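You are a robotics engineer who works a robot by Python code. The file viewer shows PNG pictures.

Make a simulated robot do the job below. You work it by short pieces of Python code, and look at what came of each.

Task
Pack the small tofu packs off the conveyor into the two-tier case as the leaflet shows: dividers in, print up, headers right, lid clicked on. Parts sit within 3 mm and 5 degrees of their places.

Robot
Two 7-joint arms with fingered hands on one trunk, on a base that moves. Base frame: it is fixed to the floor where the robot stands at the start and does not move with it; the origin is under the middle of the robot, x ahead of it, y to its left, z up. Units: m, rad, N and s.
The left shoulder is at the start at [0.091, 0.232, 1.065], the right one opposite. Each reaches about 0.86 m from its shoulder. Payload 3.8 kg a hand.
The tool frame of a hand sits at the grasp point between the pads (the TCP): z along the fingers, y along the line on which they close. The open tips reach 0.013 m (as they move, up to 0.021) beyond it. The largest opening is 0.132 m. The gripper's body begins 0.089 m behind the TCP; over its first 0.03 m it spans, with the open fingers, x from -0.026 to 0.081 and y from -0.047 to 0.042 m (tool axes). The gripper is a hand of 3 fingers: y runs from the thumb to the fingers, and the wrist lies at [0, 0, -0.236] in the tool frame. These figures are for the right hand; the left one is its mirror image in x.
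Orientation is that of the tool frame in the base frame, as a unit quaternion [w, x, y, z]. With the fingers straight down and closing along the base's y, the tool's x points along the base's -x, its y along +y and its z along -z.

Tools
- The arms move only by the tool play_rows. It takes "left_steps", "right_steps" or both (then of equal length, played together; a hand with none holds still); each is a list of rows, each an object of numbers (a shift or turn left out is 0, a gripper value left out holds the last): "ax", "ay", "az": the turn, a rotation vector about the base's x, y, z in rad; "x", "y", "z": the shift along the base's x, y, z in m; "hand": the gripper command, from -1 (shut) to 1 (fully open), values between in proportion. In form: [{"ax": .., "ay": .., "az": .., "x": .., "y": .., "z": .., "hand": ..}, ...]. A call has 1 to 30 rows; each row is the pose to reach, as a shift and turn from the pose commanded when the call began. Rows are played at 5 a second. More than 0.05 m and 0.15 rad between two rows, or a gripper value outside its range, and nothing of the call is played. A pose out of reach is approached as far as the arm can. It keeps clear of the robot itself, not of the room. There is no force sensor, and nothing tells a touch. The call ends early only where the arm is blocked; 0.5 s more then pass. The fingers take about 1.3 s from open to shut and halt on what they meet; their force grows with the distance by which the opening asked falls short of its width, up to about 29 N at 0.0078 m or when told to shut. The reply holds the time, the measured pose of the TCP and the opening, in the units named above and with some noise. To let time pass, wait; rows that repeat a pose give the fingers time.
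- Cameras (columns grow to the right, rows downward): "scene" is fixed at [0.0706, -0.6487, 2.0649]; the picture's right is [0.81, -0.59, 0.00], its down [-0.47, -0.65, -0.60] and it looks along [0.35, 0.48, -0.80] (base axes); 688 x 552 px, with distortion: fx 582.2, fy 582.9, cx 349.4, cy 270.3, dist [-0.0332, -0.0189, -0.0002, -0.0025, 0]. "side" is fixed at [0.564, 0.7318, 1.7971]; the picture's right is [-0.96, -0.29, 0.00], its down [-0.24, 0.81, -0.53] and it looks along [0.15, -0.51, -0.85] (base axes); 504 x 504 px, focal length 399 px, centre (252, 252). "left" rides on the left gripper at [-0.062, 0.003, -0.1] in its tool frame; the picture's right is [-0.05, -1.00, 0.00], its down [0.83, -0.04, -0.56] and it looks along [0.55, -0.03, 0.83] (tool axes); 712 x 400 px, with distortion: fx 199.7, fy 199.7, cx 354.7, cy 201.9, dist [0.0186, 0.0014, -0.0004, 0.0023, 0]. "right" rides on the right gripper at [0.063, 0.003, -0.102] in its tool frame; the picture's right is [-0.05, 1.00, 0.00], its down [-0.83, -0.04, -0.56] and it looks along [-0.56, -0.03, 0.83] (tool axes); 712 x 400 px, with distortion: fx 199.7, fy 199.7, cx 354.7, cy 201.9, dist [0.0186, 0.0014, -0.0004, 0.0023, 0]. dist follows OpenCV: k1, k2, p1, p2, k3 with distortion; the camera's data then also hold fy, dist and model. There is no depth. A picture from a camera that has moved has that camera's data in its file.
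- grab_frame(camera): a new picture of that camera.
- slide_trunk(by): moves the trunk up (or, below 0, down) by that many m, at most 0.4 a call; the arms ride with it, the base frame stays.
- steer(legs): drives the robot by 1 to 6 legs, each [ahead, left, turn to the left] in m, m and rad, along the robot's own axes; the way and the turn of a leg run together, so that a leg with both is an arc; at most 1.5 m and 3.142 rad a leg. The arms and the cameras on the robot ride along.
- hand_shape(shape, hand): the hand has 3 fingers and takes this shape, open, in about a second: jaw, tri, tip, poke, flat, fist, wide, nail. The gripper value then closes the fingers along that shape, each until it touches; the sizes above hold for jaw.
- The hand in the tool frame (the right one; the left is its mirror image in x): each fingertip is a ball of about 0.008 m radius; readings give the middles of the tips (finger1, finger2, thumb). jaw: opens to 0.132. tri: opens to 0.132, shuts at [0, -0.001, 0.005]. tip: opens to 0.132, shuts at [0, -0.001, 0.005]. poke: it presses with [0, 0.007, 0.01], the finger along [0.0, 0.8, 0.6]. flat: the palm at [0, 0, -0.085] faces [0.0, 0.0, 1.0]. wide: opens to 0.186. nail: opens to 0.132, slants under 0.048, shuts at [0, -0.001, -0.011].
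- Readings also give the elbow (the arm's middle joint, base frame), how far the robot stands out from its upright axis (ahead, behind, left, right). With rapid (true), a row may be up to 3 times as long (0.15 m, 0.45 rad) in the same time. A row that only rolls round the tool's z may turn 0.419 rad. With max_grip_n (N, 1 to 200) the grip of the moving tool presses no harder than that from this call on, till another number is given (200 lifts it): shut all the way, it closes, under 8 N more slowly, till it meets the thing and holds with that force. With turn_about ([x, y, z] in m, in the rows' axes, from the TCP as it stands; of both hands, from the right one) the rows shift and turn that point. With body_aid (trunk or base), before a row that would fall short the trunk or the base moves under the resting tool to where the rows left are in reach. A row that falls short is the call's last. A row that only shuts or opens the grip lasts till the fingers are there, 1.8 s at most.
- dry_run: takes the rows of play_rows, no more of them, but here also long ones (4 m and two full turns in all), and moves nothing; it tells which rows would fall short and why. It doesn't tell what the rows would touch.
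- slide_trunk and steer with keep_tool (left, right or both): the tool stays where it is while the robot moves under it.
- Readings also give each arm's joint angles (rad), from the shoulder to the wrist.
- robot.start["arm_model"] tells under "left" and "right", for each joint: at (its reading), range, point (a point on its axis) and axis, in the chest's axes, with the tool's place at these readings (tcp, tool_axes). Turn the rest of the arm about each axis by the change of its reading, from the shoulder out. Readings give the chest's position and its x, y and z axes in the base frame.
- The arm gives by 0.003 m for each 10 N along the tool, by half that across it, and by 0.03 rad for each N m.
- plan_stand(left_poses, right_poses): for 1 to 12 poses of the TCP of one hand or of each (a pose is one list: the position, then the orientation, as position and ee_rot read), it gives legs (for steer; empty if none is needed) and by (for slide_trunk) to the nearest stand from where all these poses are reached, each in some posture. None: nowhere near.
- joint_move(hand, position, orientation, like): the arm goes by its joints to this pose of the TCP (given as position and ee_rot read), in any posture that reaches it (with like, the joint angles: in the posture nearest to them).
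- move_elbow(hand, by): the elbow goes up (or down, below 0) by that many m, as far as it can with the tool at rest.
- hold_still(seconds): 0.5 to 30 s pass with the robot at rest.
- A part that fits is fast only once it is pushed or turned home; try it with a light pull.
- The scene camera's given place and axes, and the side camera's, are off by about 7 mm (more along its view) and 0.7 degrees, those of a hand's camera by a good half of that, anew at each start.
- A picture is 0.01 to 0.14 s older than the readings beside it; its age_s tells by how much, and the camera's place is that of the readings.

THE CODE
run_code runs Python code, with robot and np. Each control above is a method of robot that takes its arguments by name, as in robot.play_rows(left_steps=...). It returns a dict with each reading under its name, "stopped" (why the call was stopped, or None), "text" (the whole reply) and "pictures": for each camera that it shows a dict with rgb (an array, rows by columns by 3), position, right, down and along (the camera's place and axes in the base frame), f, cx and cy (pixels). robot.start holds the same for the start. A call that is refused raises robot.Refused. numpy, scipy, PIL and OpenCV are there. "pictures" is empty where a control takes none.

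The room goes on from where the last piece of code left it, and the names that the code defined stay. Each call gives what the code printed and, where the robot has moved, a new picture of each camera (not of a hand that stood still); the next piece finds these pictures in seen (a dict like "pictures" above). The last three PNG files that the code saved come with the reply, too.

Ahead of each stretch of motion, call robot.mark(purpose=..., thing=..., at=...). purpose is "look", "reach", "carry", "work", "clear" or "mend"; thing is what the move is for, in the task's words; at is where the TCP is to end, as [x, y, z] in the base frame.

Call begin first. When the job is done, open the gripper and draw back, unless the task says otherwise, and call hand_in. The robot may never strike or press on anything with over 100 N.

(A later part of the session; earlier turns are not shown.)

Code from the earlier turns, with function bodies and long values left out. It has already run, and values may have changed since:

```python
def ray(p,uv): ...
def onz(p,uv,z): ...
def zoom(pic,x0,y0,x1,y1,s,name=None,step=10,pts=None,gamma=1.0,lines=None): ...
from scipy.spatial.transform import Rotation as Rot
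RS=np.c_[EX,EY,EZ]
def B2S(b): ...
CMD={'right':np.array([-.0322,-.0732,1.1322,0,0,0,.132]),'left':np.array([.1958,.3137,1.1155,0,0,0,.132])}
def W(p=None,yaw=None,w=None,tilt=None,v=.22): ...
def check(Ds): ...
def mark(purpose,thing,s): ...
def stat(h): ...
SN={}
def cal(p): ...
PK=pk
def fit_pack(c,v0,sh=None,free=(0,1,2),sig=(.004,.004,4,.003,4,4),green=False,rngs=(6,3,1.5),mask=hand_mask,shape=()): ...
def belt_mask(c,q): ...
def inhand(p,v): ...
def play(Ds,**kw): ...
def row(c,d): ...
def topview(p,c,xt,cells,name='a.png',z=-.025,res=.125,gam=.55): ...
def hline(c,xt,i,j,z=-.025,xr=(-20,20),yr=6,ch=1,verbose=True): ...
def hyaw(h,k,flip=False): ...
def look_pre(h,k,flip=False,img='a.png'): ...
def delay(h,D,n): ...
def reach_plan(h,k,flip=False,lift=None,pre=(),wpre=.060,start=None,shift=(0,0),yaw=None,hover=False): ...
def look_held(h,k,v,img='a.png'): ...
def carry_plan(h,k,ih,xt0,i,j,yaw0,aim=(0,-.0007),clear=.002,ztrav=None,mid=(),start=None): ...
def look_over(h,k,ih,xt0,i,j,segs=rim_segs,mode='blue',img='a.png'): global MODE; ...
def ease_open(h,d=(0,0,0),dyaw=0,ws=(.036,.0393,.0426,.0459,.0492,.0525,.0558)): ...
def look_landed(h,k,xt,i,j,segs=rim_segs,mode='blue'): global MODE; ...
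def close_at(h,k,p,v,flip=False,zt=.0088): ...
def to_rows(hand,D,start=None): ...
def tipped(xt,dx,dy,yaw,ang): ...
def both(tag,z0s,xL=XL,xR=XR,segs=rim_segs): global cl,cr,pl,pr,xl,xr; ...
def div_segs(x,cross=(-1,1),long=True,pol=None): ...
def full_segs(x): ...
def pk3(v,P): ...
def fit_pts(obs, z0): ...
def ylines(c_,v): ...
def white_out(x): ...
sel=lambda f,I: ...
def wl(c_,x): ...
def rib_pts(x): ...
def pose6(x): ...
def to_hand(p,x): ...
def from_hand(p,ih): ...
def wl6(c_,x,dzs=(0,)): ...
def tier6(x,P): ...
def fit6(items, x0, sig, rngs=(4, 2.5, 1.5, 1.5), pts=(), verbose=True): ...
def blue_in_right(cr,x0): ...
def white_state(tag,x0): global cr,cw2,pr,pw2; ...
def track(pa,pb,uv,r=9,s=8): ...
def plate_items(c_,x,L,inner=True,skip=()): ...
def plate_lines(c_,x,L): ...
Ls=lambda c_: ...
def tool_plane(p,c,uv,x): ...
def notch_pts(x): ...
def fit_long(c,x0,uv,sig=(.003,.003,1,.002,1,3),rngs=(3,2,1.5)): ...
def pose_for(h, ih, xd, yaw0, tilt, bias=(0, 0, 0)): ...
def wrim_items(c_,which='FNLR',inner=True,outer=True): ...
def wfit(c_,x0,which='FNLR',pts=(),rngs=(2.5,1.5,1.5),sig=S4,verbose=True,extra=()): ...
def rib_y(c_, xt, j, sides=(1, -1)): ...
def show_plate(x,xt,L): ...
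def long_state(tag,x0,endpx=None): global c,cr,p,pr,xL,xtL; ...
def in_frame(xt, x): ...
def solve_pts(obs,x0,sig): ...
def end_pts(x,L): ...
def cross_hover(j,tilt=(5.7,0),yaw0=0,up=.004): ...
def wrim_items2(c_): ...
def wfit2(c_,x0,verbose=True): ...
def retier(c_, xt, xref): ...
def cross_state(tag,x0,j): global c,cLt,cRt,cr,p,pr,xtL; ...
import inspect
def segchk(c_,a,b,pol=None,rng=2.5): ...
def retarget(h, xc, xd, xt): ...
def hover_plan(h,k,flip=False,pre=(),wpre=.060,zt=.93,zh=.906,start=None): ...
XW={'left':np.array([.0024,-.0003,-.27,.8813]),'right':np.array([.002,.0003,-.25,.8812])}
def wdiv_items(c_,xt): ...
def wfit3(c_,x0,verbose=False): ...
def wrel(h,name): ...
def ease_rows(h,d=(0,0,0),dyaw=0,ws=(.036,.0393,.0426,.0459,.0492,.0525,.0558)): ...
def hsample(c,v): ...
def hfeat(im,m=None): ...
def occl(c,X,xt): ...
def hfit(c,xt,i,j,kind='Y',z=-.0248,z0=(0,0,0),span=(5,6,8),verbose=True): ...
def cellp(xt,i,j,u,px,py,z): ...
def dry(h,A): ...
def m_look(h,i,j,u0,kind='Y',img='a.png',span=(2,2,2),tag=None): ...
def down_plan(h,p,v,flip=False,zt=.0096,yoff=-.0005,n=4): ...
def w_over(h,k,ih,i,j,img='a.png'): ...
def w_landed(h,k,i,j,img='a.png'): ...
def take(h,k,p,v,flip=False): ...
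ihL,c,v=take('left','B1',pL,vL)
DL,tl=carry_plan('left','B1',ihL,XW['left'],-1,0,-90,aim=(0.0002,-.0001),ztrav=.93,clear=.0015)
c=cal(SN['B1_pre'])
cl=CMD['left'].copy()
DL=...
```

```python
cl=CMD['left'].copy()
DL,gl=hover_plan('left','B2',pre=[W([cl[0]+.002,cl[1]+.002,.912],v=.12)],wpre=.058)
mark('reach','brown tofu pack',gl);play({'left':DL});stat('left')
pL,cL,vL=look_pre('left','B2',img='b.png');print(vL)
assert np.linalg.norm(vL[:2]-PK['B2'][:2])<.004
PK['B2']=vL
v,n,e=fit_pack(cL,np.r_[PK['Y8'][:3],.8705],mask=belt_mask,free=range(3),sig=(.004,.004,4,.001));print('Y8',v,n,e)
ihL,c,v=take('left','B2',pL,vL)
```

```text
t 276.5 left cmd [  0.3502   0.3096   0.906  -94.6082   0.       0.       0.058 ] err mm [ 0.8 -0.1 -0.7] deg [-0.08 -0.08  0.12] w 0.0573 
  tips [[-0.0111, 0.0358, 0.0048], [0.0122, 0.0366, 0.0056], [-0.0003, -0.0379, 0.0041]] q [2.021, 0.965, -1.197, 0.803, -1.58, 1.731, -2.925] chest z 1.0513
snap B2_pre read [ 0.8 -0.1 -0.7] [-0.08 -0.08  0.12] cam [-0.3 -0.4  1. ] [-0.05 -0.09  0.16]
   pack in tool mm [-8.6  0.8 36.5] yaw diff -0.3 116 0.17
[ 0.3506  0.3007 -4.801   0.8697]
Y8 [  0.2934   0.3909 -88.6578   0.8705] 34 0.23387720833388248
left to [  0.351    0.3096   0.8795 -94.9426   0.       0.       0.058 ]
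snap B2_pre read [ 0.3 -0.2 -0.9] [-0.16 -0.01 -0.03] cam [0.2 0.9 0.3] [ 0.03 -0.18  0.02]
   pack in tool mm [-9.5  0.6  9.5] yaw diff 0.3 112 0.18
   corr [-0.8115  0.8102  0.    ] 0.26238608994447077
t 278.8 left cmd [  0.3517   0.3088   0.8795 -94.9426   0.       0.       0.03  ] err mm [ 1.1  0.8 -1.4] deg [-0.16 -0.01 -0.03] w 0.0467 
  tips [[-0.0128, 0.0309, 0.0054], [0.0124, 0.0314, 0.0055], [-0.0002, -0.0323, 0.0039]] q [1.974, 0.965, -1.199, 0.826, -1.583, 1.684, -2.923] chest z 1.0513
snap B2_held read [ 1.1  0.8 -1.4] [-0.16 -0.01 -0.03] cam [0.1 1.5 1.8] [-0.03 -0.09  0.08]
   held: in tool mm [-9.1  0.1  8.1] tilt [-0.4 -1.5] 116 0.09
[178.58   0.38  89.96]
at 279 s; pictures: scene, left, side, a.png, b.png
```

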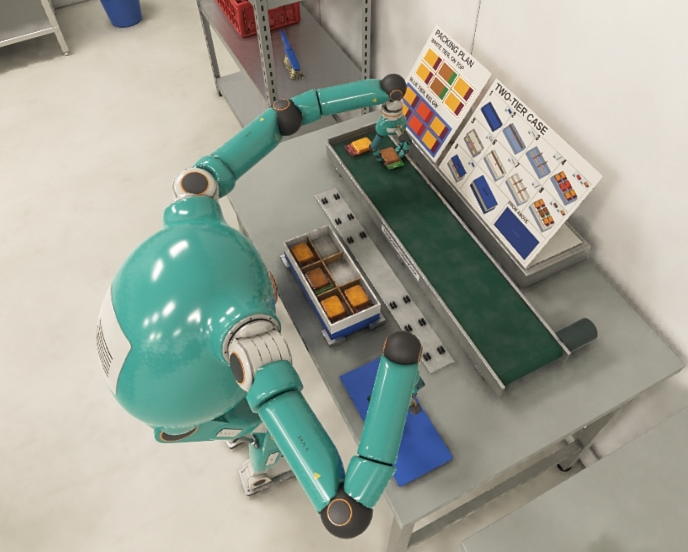

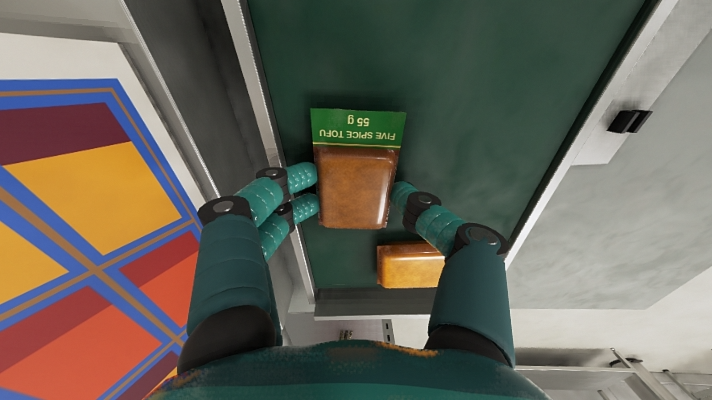

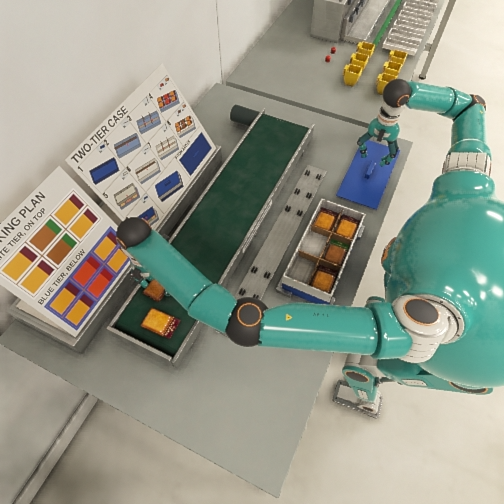

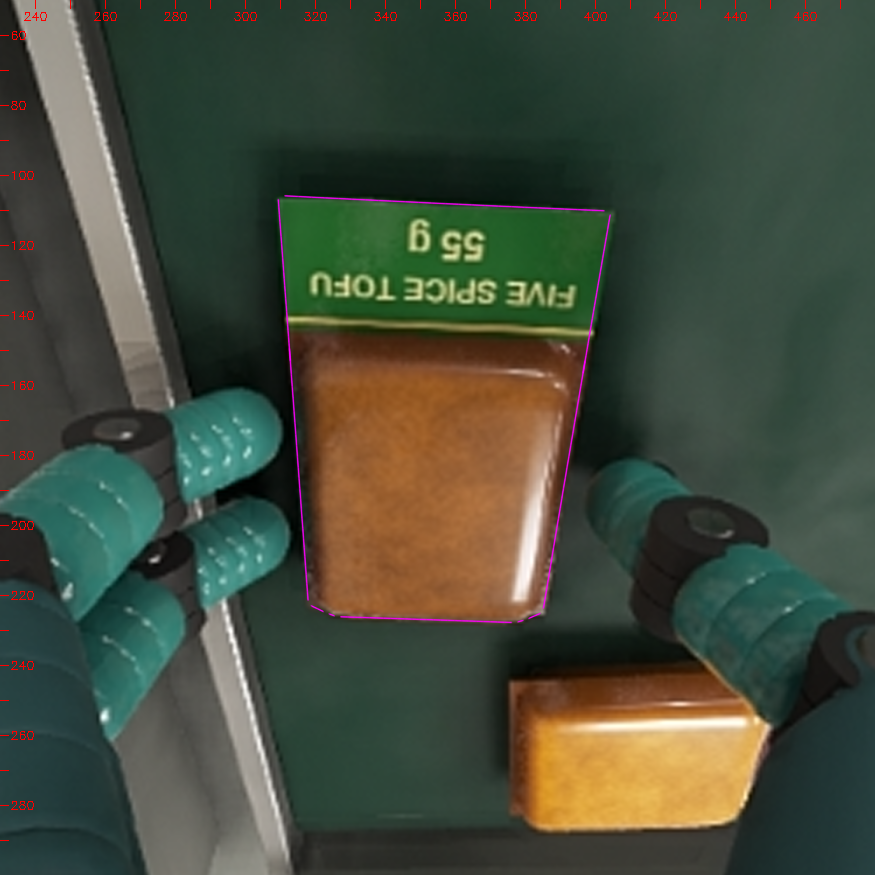

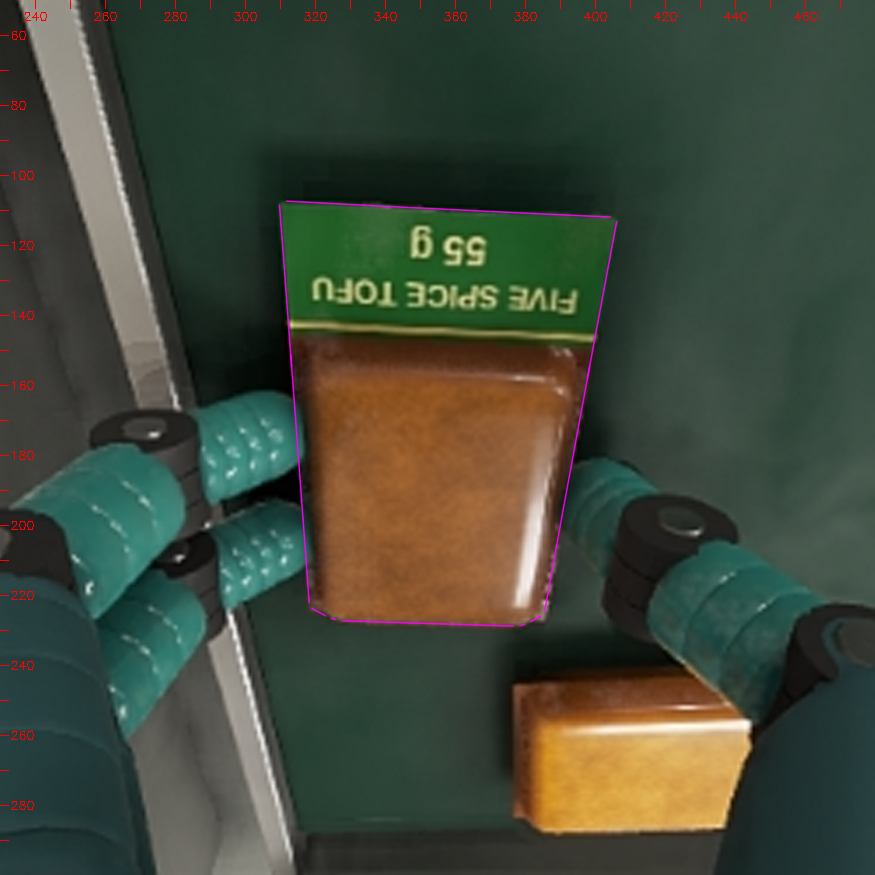

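```python
DL,tl=carry_plan('left','B2',ihL,XW['left'],1,0,-90,aim=(0.0005,-.0002),ztrav=.93,clear=.0027)
check({'left':DL});mark('carry','brown tofu pack',tl)
play({'left':DL});stat('left')
oL=w_over('left','B2',ihL,1,0,'a.png')
```

```text
t 282.3 left cmd [  0.0353   0.0085   0.897  -90.315    0.       0.       0.03  ] err mm [0.1 0.  0.3] deg [ 0.15  0.17 -0.09] w 0.0457 
  tips [[-0.0128, 0.0309, 0.0054], [0.0124, 0.0314, 0.0055], [-0.0002, -0.0323, 0.0039]] q [2.133, 0.773, -1.189, 2.105, -1.36, 1.637, -1.33] chest z 1.0477
snap B2_over read [0.1 0.  0.3] [ 0.15  0.17 -0.09] cam [-0.   0.9  1. ] [ 0.21  0.05 -0.09]
  segs [(0, 24, -0.03), (1, 24, -0.32), (2, 7, 0.06), (3, 15, -0.44), (4, 37, -0.0), (5, 38, 0.16), (8, 40, -0.0), (9, 5, 0.97), (10, 19, -0.29)]
   rim [ 0.0034  0.0008 -0.2026  0.8818]  TCP above rim mm 15.87
   pack offset mm x -0.6 y -0.9, seam z 7.8, yaw -0.2 [-0.3 -1.2]
at 282 s; pictures: scene, left, side, a.png
```

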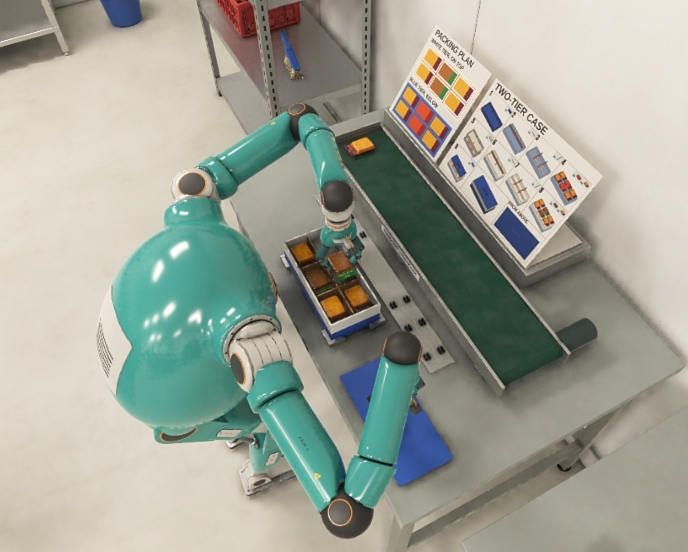

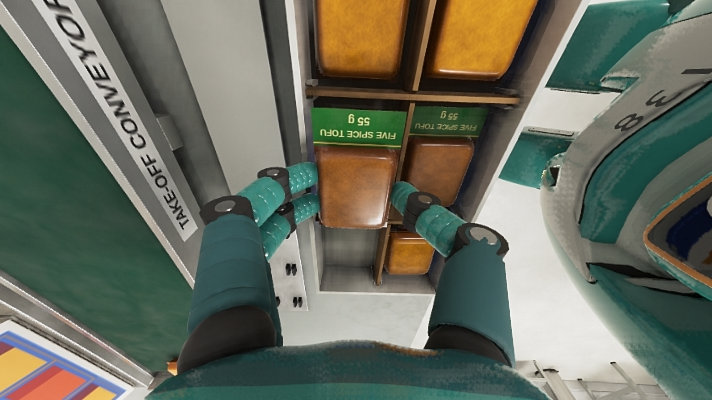

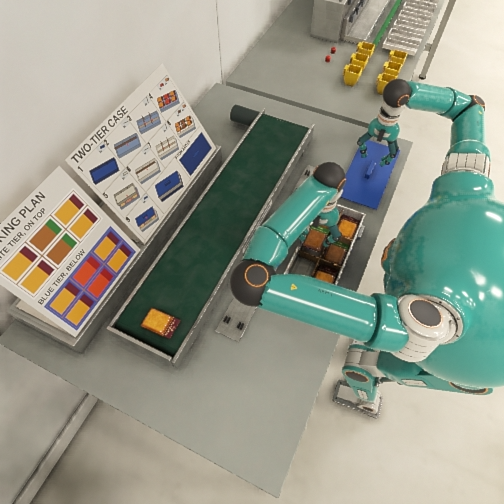

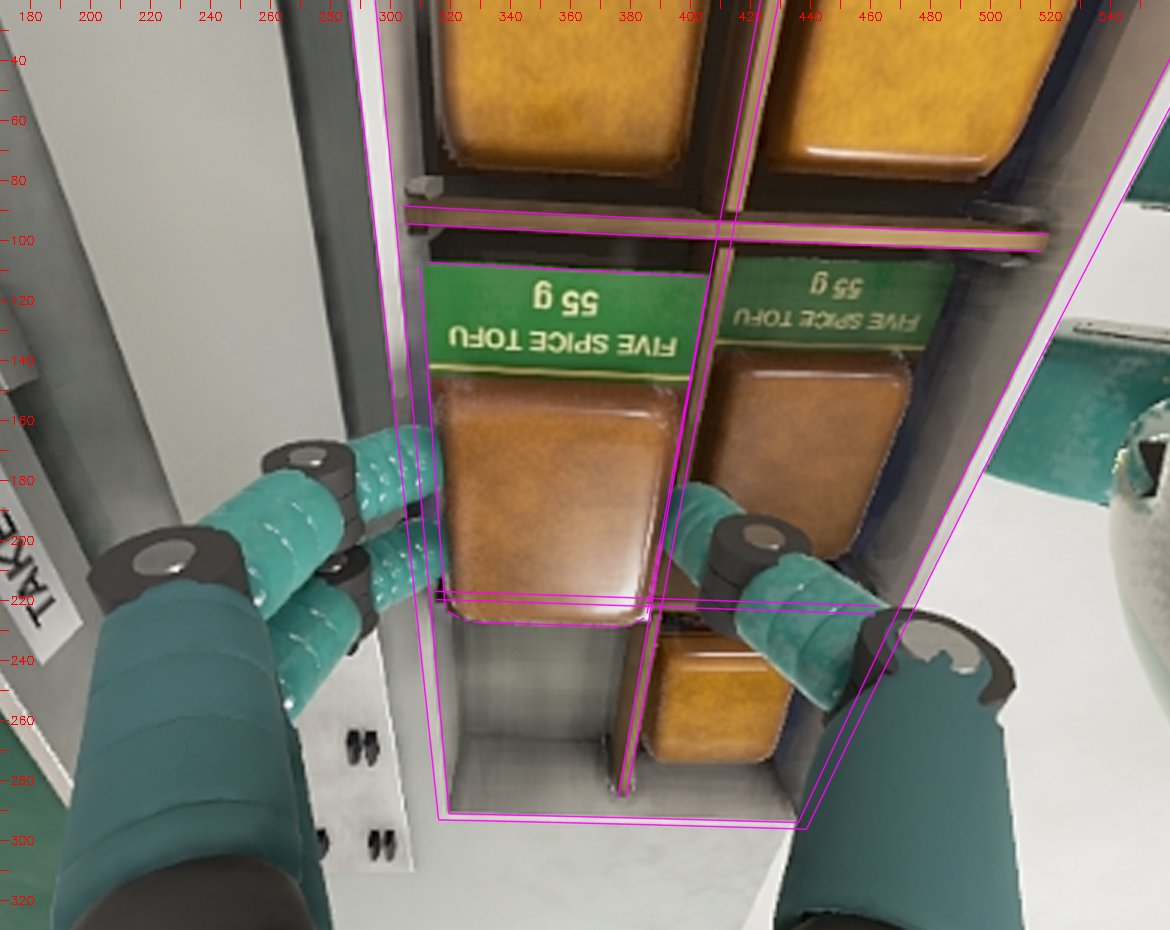

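```python
play({'left':ease_rows('left',(.5,0,-.4))});stat('left')
iL=w_landed('left','B2',1,0,'a.png')
```

```text
t 284.1 left cmd [  0.0358   0.0085   0.8961 -90.315    0.       0.       0.0558] err mm [-0.7 -0.6  0.2] deg [-0.01  0.16 -0.09] w 0.0551 
  tips [[-0.0123, 0.0351, 0.0052], [0.0117, 0.0359, 0.0049], [0.0004, -0.0354, 0.0044]] q [2.131, 0.773, -1.19, 2.105, -1.363, 1.635, -1.328] chest z 1.0477
snap B2_in read [-0.7 -0.6  0.2] [-0.01  0.16 -0.09] cam [-0.4  0.2  0.2] [ 0.21 -0.01 -0.  ]
  segs [(0, 23, -0.08), (1, 24, -0.41), (2, 7, -0.02), (3, 11, -0.51), (4, 32, 0.08), (5, 39, 0.23), (8, 40, -0.0), (9, 25, 0.96), (10, 19, -0.2)]
   rim [ 0.0029  0.0001 -0.1309  0.8813]  TCP above rim mm 14.97
   cell (1, 0) x -0.5 y -0.5 yaw 0.5 ncc 0.94
at 284 s; pictures: scene, left, side, a.png
```

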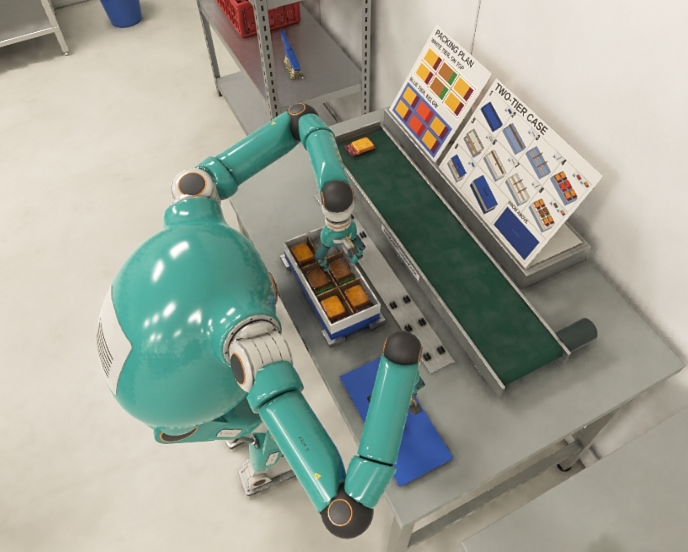

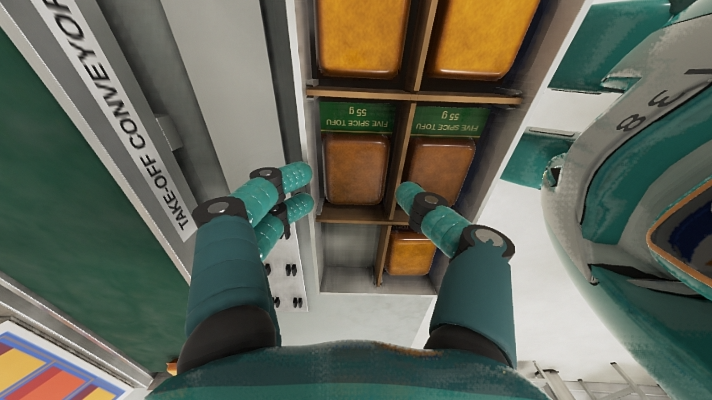

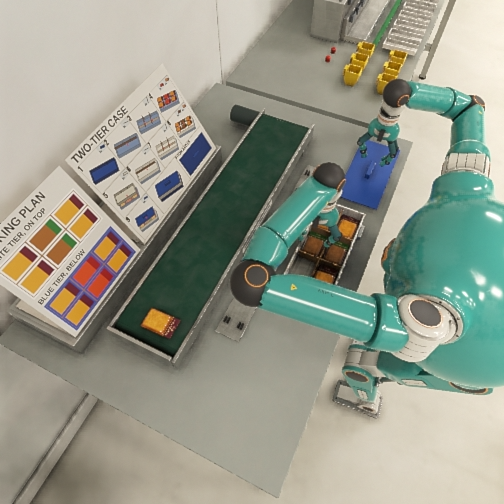

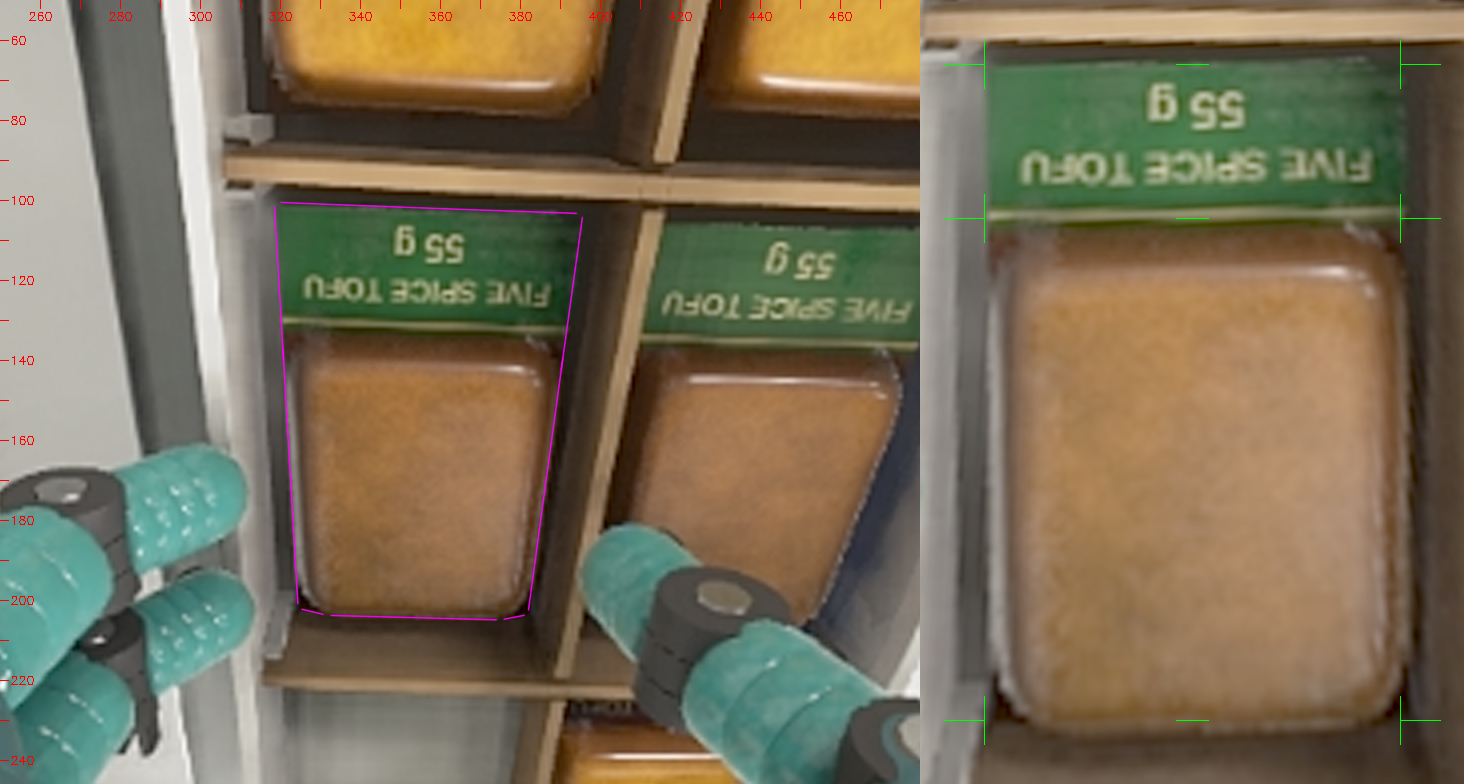

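```python
c=cal(SN['B2_pre'])
for uv,z in(((350,284),.8615),((350,312),.865),((350,312),.88)):
    o=B2S(c['position']);d=ray(c,[uv])[0]@RS;print(uv,(o+d*(z-o[2])/d[2]).round(4))
PK['Y8']=np.array([.2928,.3900,-88.9,.8705])
cl=CMD['left'].copy()
DL,gl=hover_plan('left','Y8',True,pre=[W([cl[0]+.002,cl[1]+.002,.912],v=.12,yaw=cl[3]+2)],wpre=.060)
print(len(DL),gl,DL[-1]);check({'left':np.vstack([DL,row(DL[-1],[0,0,-26])])});mark('reach','yellow tofu pack',gl);play({'left':DL});stat('left')
pL,cL,vL=look_pre('left','Y8',True,img='b.png');print(vL)
```

```text
(350, 284) [0.3603 0.4304 0.8615]
(350, 312) [0.3627 0.479  0.865 ]
(350, 312) [0.361  0.4504 0.88  ]
16 [0.3019 0.3902 0.8797] [0.3019 0.3902 0.906  1.1    0.     0.     0.06  ]
t 287.8 left cmd [0.3019 0.3902 0.906  1.1    0.     0.     0.06  ] err mm [-1.   1.3  1.2] deg [ 0.21  0.25 -0.25] w 0.0589 
  tips [[-0.0122, 0.0367, 0.005], [0.0116, 0.037, 0.0053], [0.0001, -0.0387, 0.0044]] q [1.967, 1.25, -1.257, 1.072, -1.477, 1.695, -1.274] chest z 1.0525
snap Y8_pre read [-1.   1.3  1.2] [ 0.21  0.25 -0.25] cam [-2.9  1.4  1.8] [ 0.21  0.1  -0.25]
   pack in tool mm [ 7.3 -1.3 36.6] yaw diff 0.3 114 0.18
[  0.2925   0.3902 -88.7998   0.871 ]
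at 288 s; pictures: scene, left, side, b.png
```

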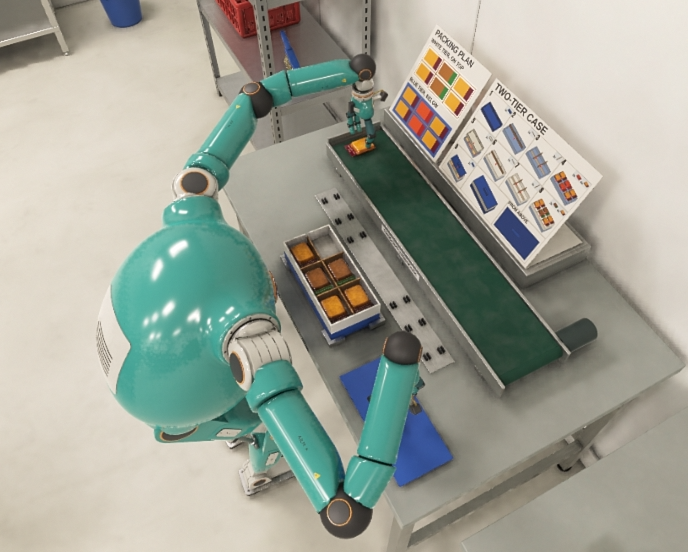

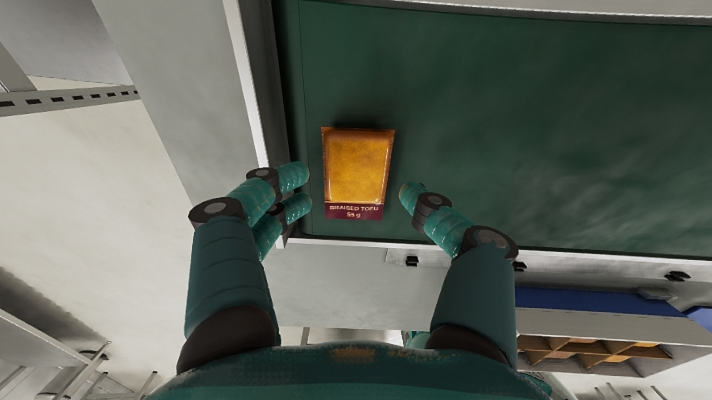

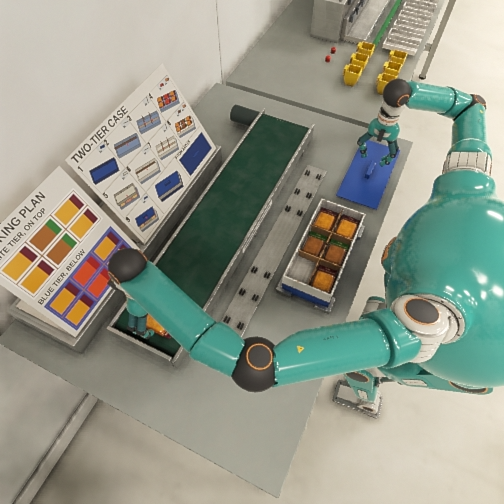

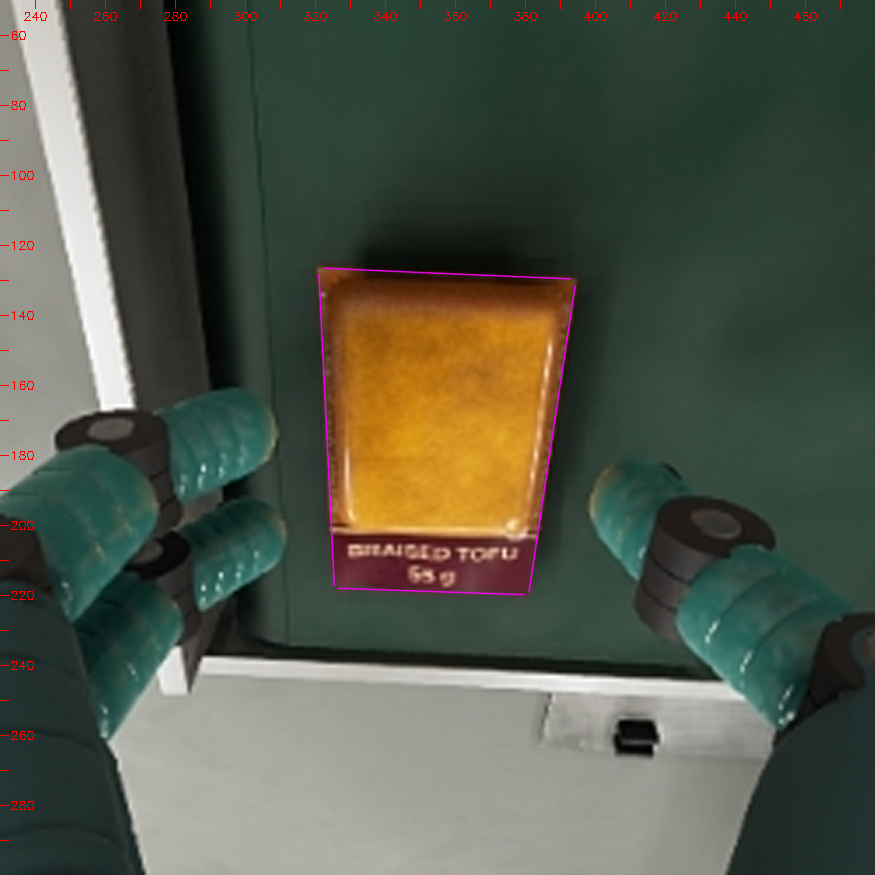

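```python
zoom(SN['B2_pre'],300,270,420,340,8,'a.png',gamma=.7)
for nm,uv in(('Y8_pre',(249.5,50)),('Y8_pre',(267,160)),('Y8_pre',(240,50)),('B2_pre',(350,315.5)),('B2_pre',(350,319))):
    c=cal(SN[nm]);o=B2S(c['position']);d=ray(c,[uv])[0]@RS;print(nm,uv,[(o+d*(z-o[2])/d[2])[1].round(4) for z in(.87,.88,.885,.89,.90)])
```

```text
Y8_pre (249.5, 50) [np.float64(0.4574), np.float64(0.4532), np.float64(0.4511), np.float64(0.449), np.float64(0.4448)]
Y8_pre (267, 160) [np.float64(0.4598), np.float64(0.4554), np.float64(0.4533), np.float64(0.4511), np.float64(0.4467)]
Y8_pre (240, 50) [np.float64(0.4629), np.float64(0.4584), np.float64(0.4561), np.float64(0.4538), np.float64(0.4492)]
B2_pre (350, 315.5) [np.float64(0.477), np.float64(0.4573), np.float64(0.4474), np.float64(0.4375), np.float64(0.4178)]
B2_pre (350, 319) [np.float64(0.4847), np.float64(0.4644), np.float64(0.4542), np.float64(0.444), np.float64(0.4236)]
at 288 s; pictures: a.png
```

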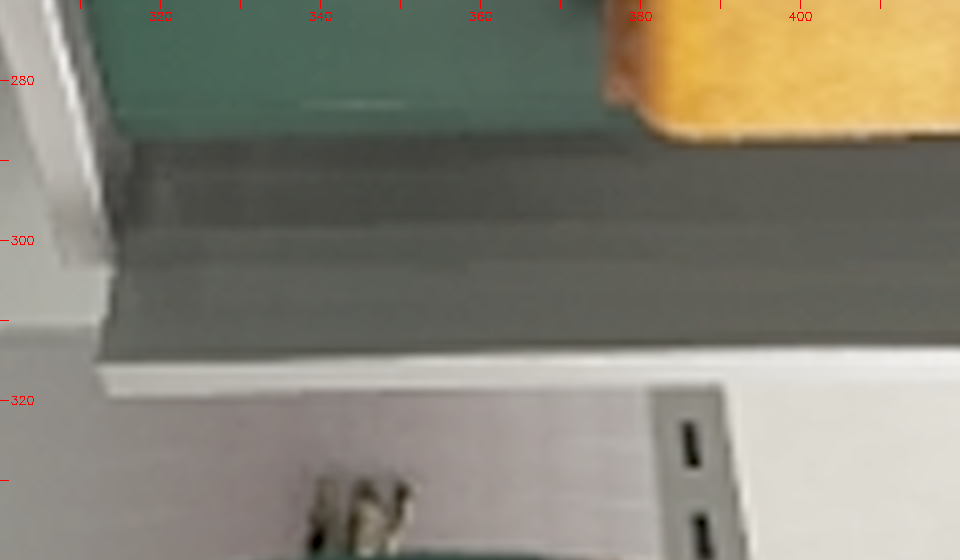

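```python
PK['Y8']=vL
ihL,c,v=take('left','Y8',pL,vL,True)
p=SN['Y8_held'];v4,n,e=fit_pack(cal(p),v[:4],mask=belt_mask,free=range(4),sig=(.003,.003,3,.002));print((inhand(p,v4)[0]*1000).round(1))
```

```text
left to [0.3033 0.389  0.8795 1.4482 0.     0.     0.06  ]
snap Y8_pre read [-0.4 -1.9 -0.5] [ 0.22  0.13 -0.13] cam [-2.  -0.4  0.4] [ 0.27  0.15 -0.02]
   pack in tool mm [9.4 1.8 8.9] yaw diff -0.1 107 0.24
   corr [ 0.706   1.998  -0.8911] -0.10011055240389055
t 290.1 left cmd [0.3025 0.3909 0.8804 1.4482 0.     0.     0.03  ] err mm [ 0.3 -1.3 -0.9] deg [ 0.23  0.02 -0.13] w 0.0465 
  tips [[-0.012, 0.0309, 0.0048], [0.0128, 0.031, 0.0047], [0.0002, -0.0321, 0.0035]] q [1.918, 1.246, -1.258, 1.089, -1.482, 1.642, -1.258] chest z 1.0525
snap Y8_held read [ 0.3 -1.3 -0.9] [ 0.23  0.02 -0.13] cam [-0.2  0.   0.9] [ 0.15  0.2  -0.02]
   held: in tool mm [10.2 -0.7 12.5] tilt [ 0.6 -1.9] 103 0.24
[178.21  -0.39 -89.56]
[8.9 0.1 9.8]
at 290 s; pictures: scene, left, side, a.png, b.png
```

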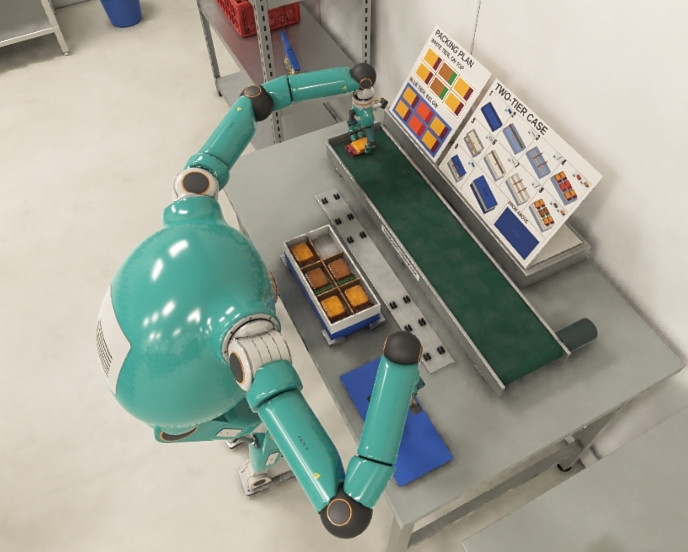

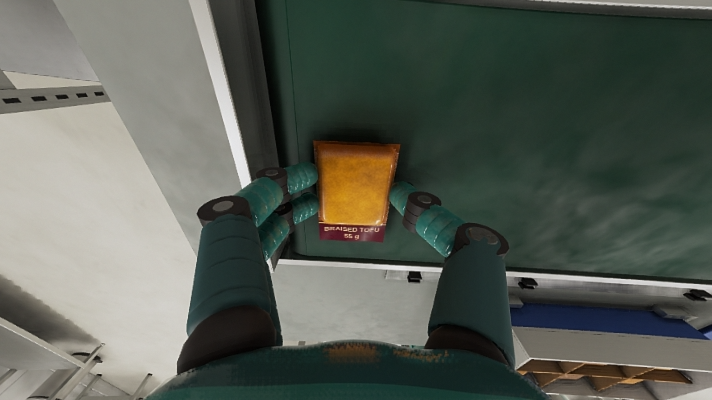

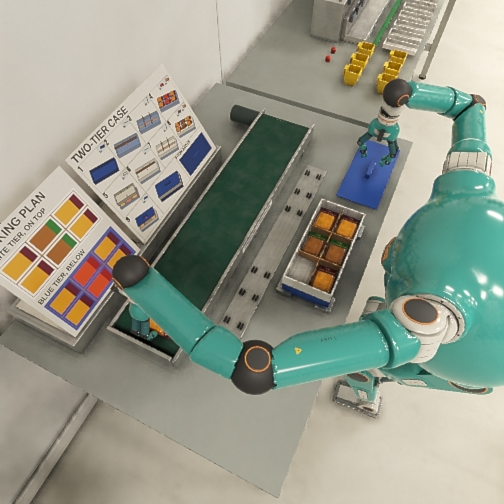

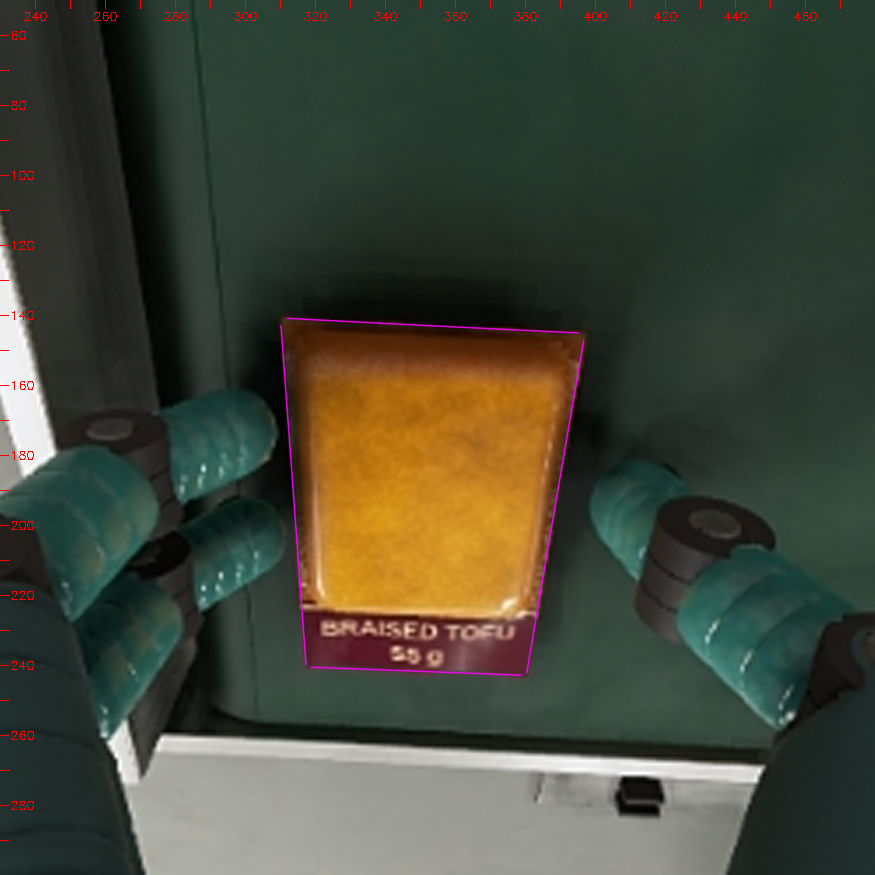

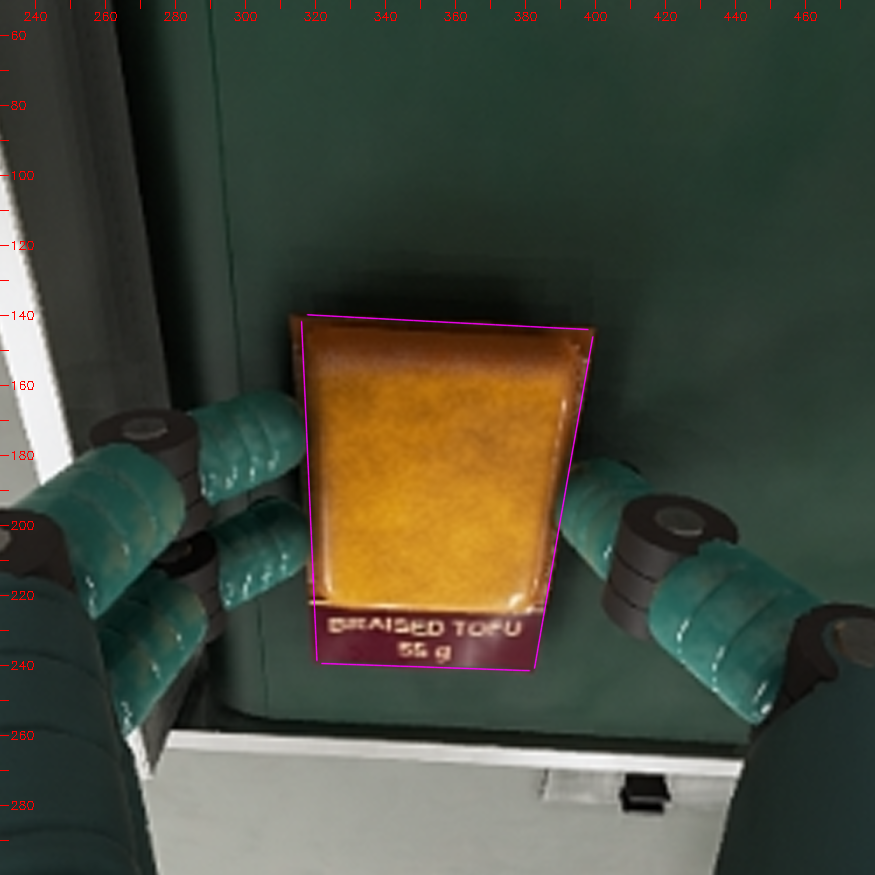

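```python
ihL=inhand(p,v4);print(Rot.from_matrix(ihL[1]).as_euler('xyz',degrees=True))
DL,tl=carry_plan('left','Y8',ihL,XW['left'],1,1,90,aim=(0.0005,0),ztrav=.93,clear=.002)
print(len(DL),DL[-1]);check({'left':DL});mark('carry','yellow tofu pack',tl)
play({'left':DL});stat('left')
oL=w_over('left','Y8',ihL,1,1,'a.png')
```

```text
[-179.8942    0.1906  -90.0583]
18 [ 0.036   0.1034  0.8963 89.6717  0.      0.      0.03  ]
t 294.1 left cmd [ 0.036   0.1034  0.8963 89.6717  0.      0.      0.03  ] err mm [-0.  -2.2  0.3] deg [-0.4  -0.11  0.08] w 0.0457 
  tips [[-0.012, 0.0309, 0.0048], [0.0128, 0.031, 0.0047], [0.0002, -0.0321, 0.0035]] q [2.178, 1.134, -1.304, 2.306, -1.292, 1.51, 1.651] chest z 1.0506
snap Y8_over read [-0.  -2.2  0.3] [-0.4  -0.11  0.08] cam [-1.6 -1.8  0.9] [-0.43  0.01  0.08]
  segs [(0, 35, 0.0), (1, 36, 0.0), (2, 3, 0.67), (3, 6, 0.29), (4, 10, 0.39), (5, 40, -0.04), (6, 36, -0.08), (7, 27, 0.31), (8, 19, -0.59), (9, 3, -0.21), (10, 27, -0.53)]
   rim [ 0.0028 -0.     -0.3375  0.8826]  TCP above rim mm 14.33
   pack offset mm x -0.8 y -2.3, seam z 4.6, yaw 0.2 [-0.2 -0.3]
at 294 s; pictures: scene, left, side, a.png
```

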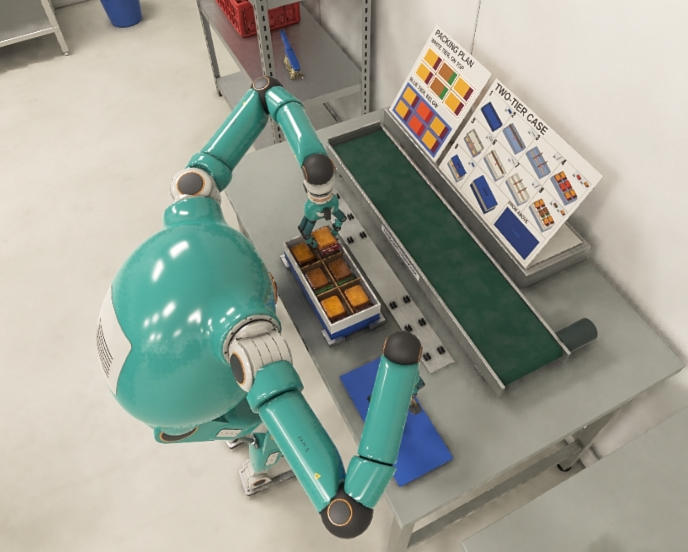

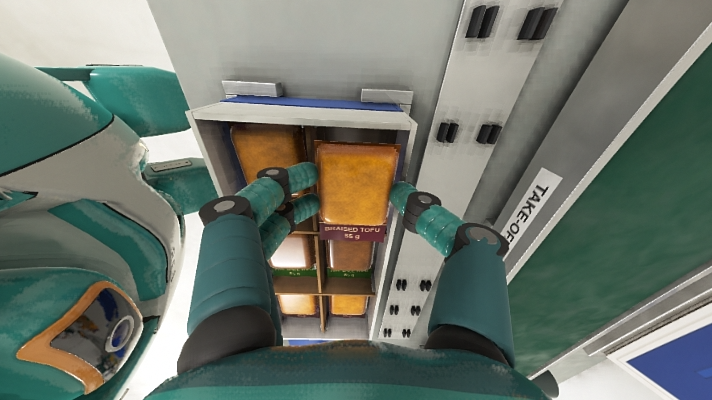

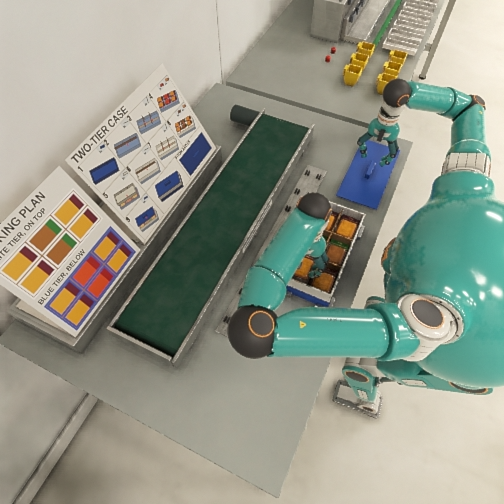

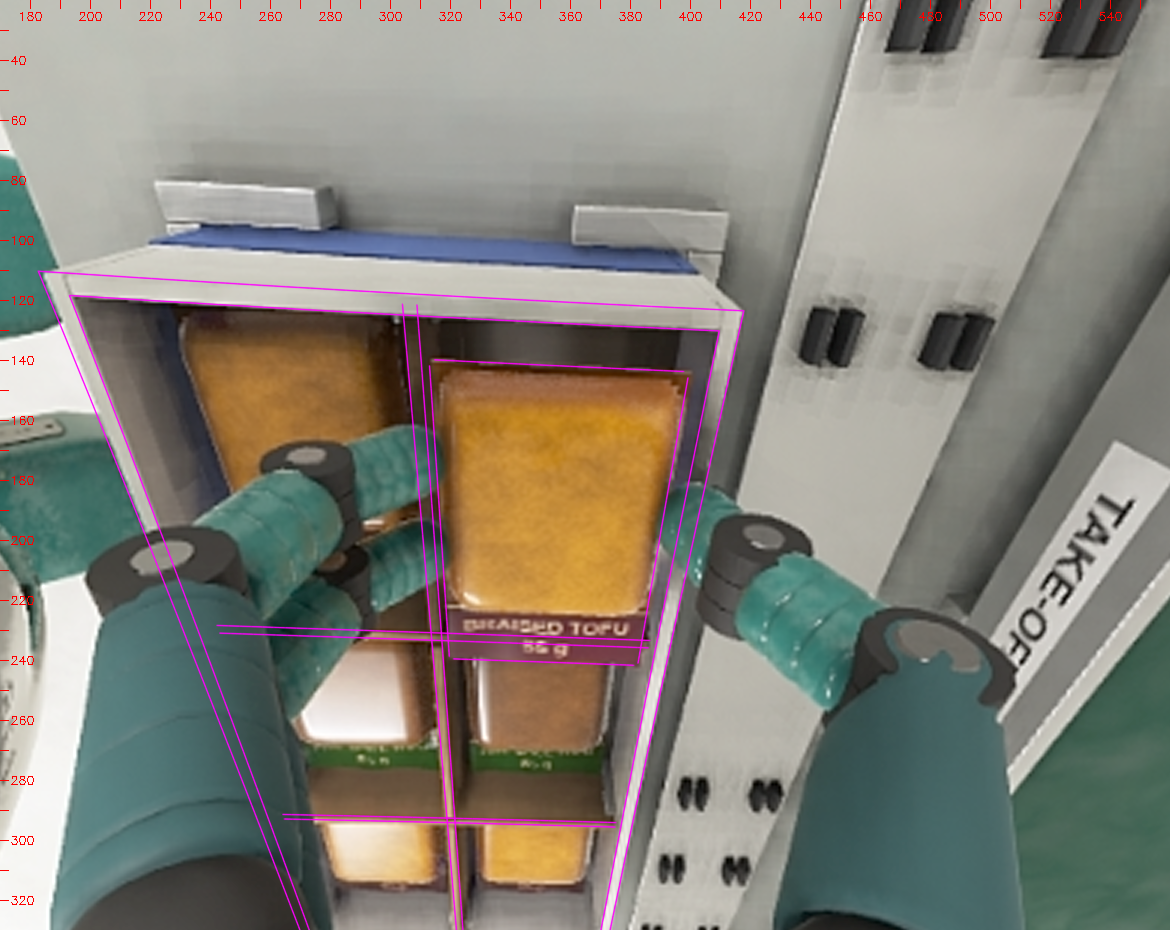

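```python
D=ease_rows('left',(.8,1.9,0));D=np.vstack([np.r_[D[0,:6],.030],D])
play({'left':D});stat('left')
iL=w_landed('left','Y8',1,1,'a.png')
p,c,xt=iL[:3];topview(p,c,xt,[(1,1),(-1,1)],'b.png')
```

```text
t 296.1 left cmd [ 0.0368  0.1053  0.8958 89.6717  0.      0.      0.0558] err mm [-0.7 -0.3  0.1] deg [-0.4  -0.11  0.08] w 0.0545 
  tips [[-0.012, 0.035, 0.0053], [0.0123, 0.0347, 0.0054], [0.0, -0.0359, 0.0033]] q [2.175, 1.143, -1.302, 2.306, -1.293, 1.51, 1.641] chest z 1.0506
snap Y8_in read [-0.7 -0.3  0.1] [-0.4  -0.11  0.08] cam [-2.1 -1.  -0.1] [-0.33 -0.08  0.02]
  segs [(0, 35, 0.0), (1, 36, -0.09), (2, 3, 0.77), (3, 7, 0.35), (4, 18, 0.17), (5, 39, -0.01), (6, 25, 0.07), (7, 23, 0.47), (8, 18, -0.45), (9, 18, -0.09), (10, 28, -0.42)]
   rim [ 0.0015  0.0006 -0.3585  0.8817]  TCP above rim mm 14.13
   cell (1, 1) x -0.3 y 2.3 yaw 0.7 ncc 0.60
at 296 s; pictures: scene, left, side, a.png, b.png
```

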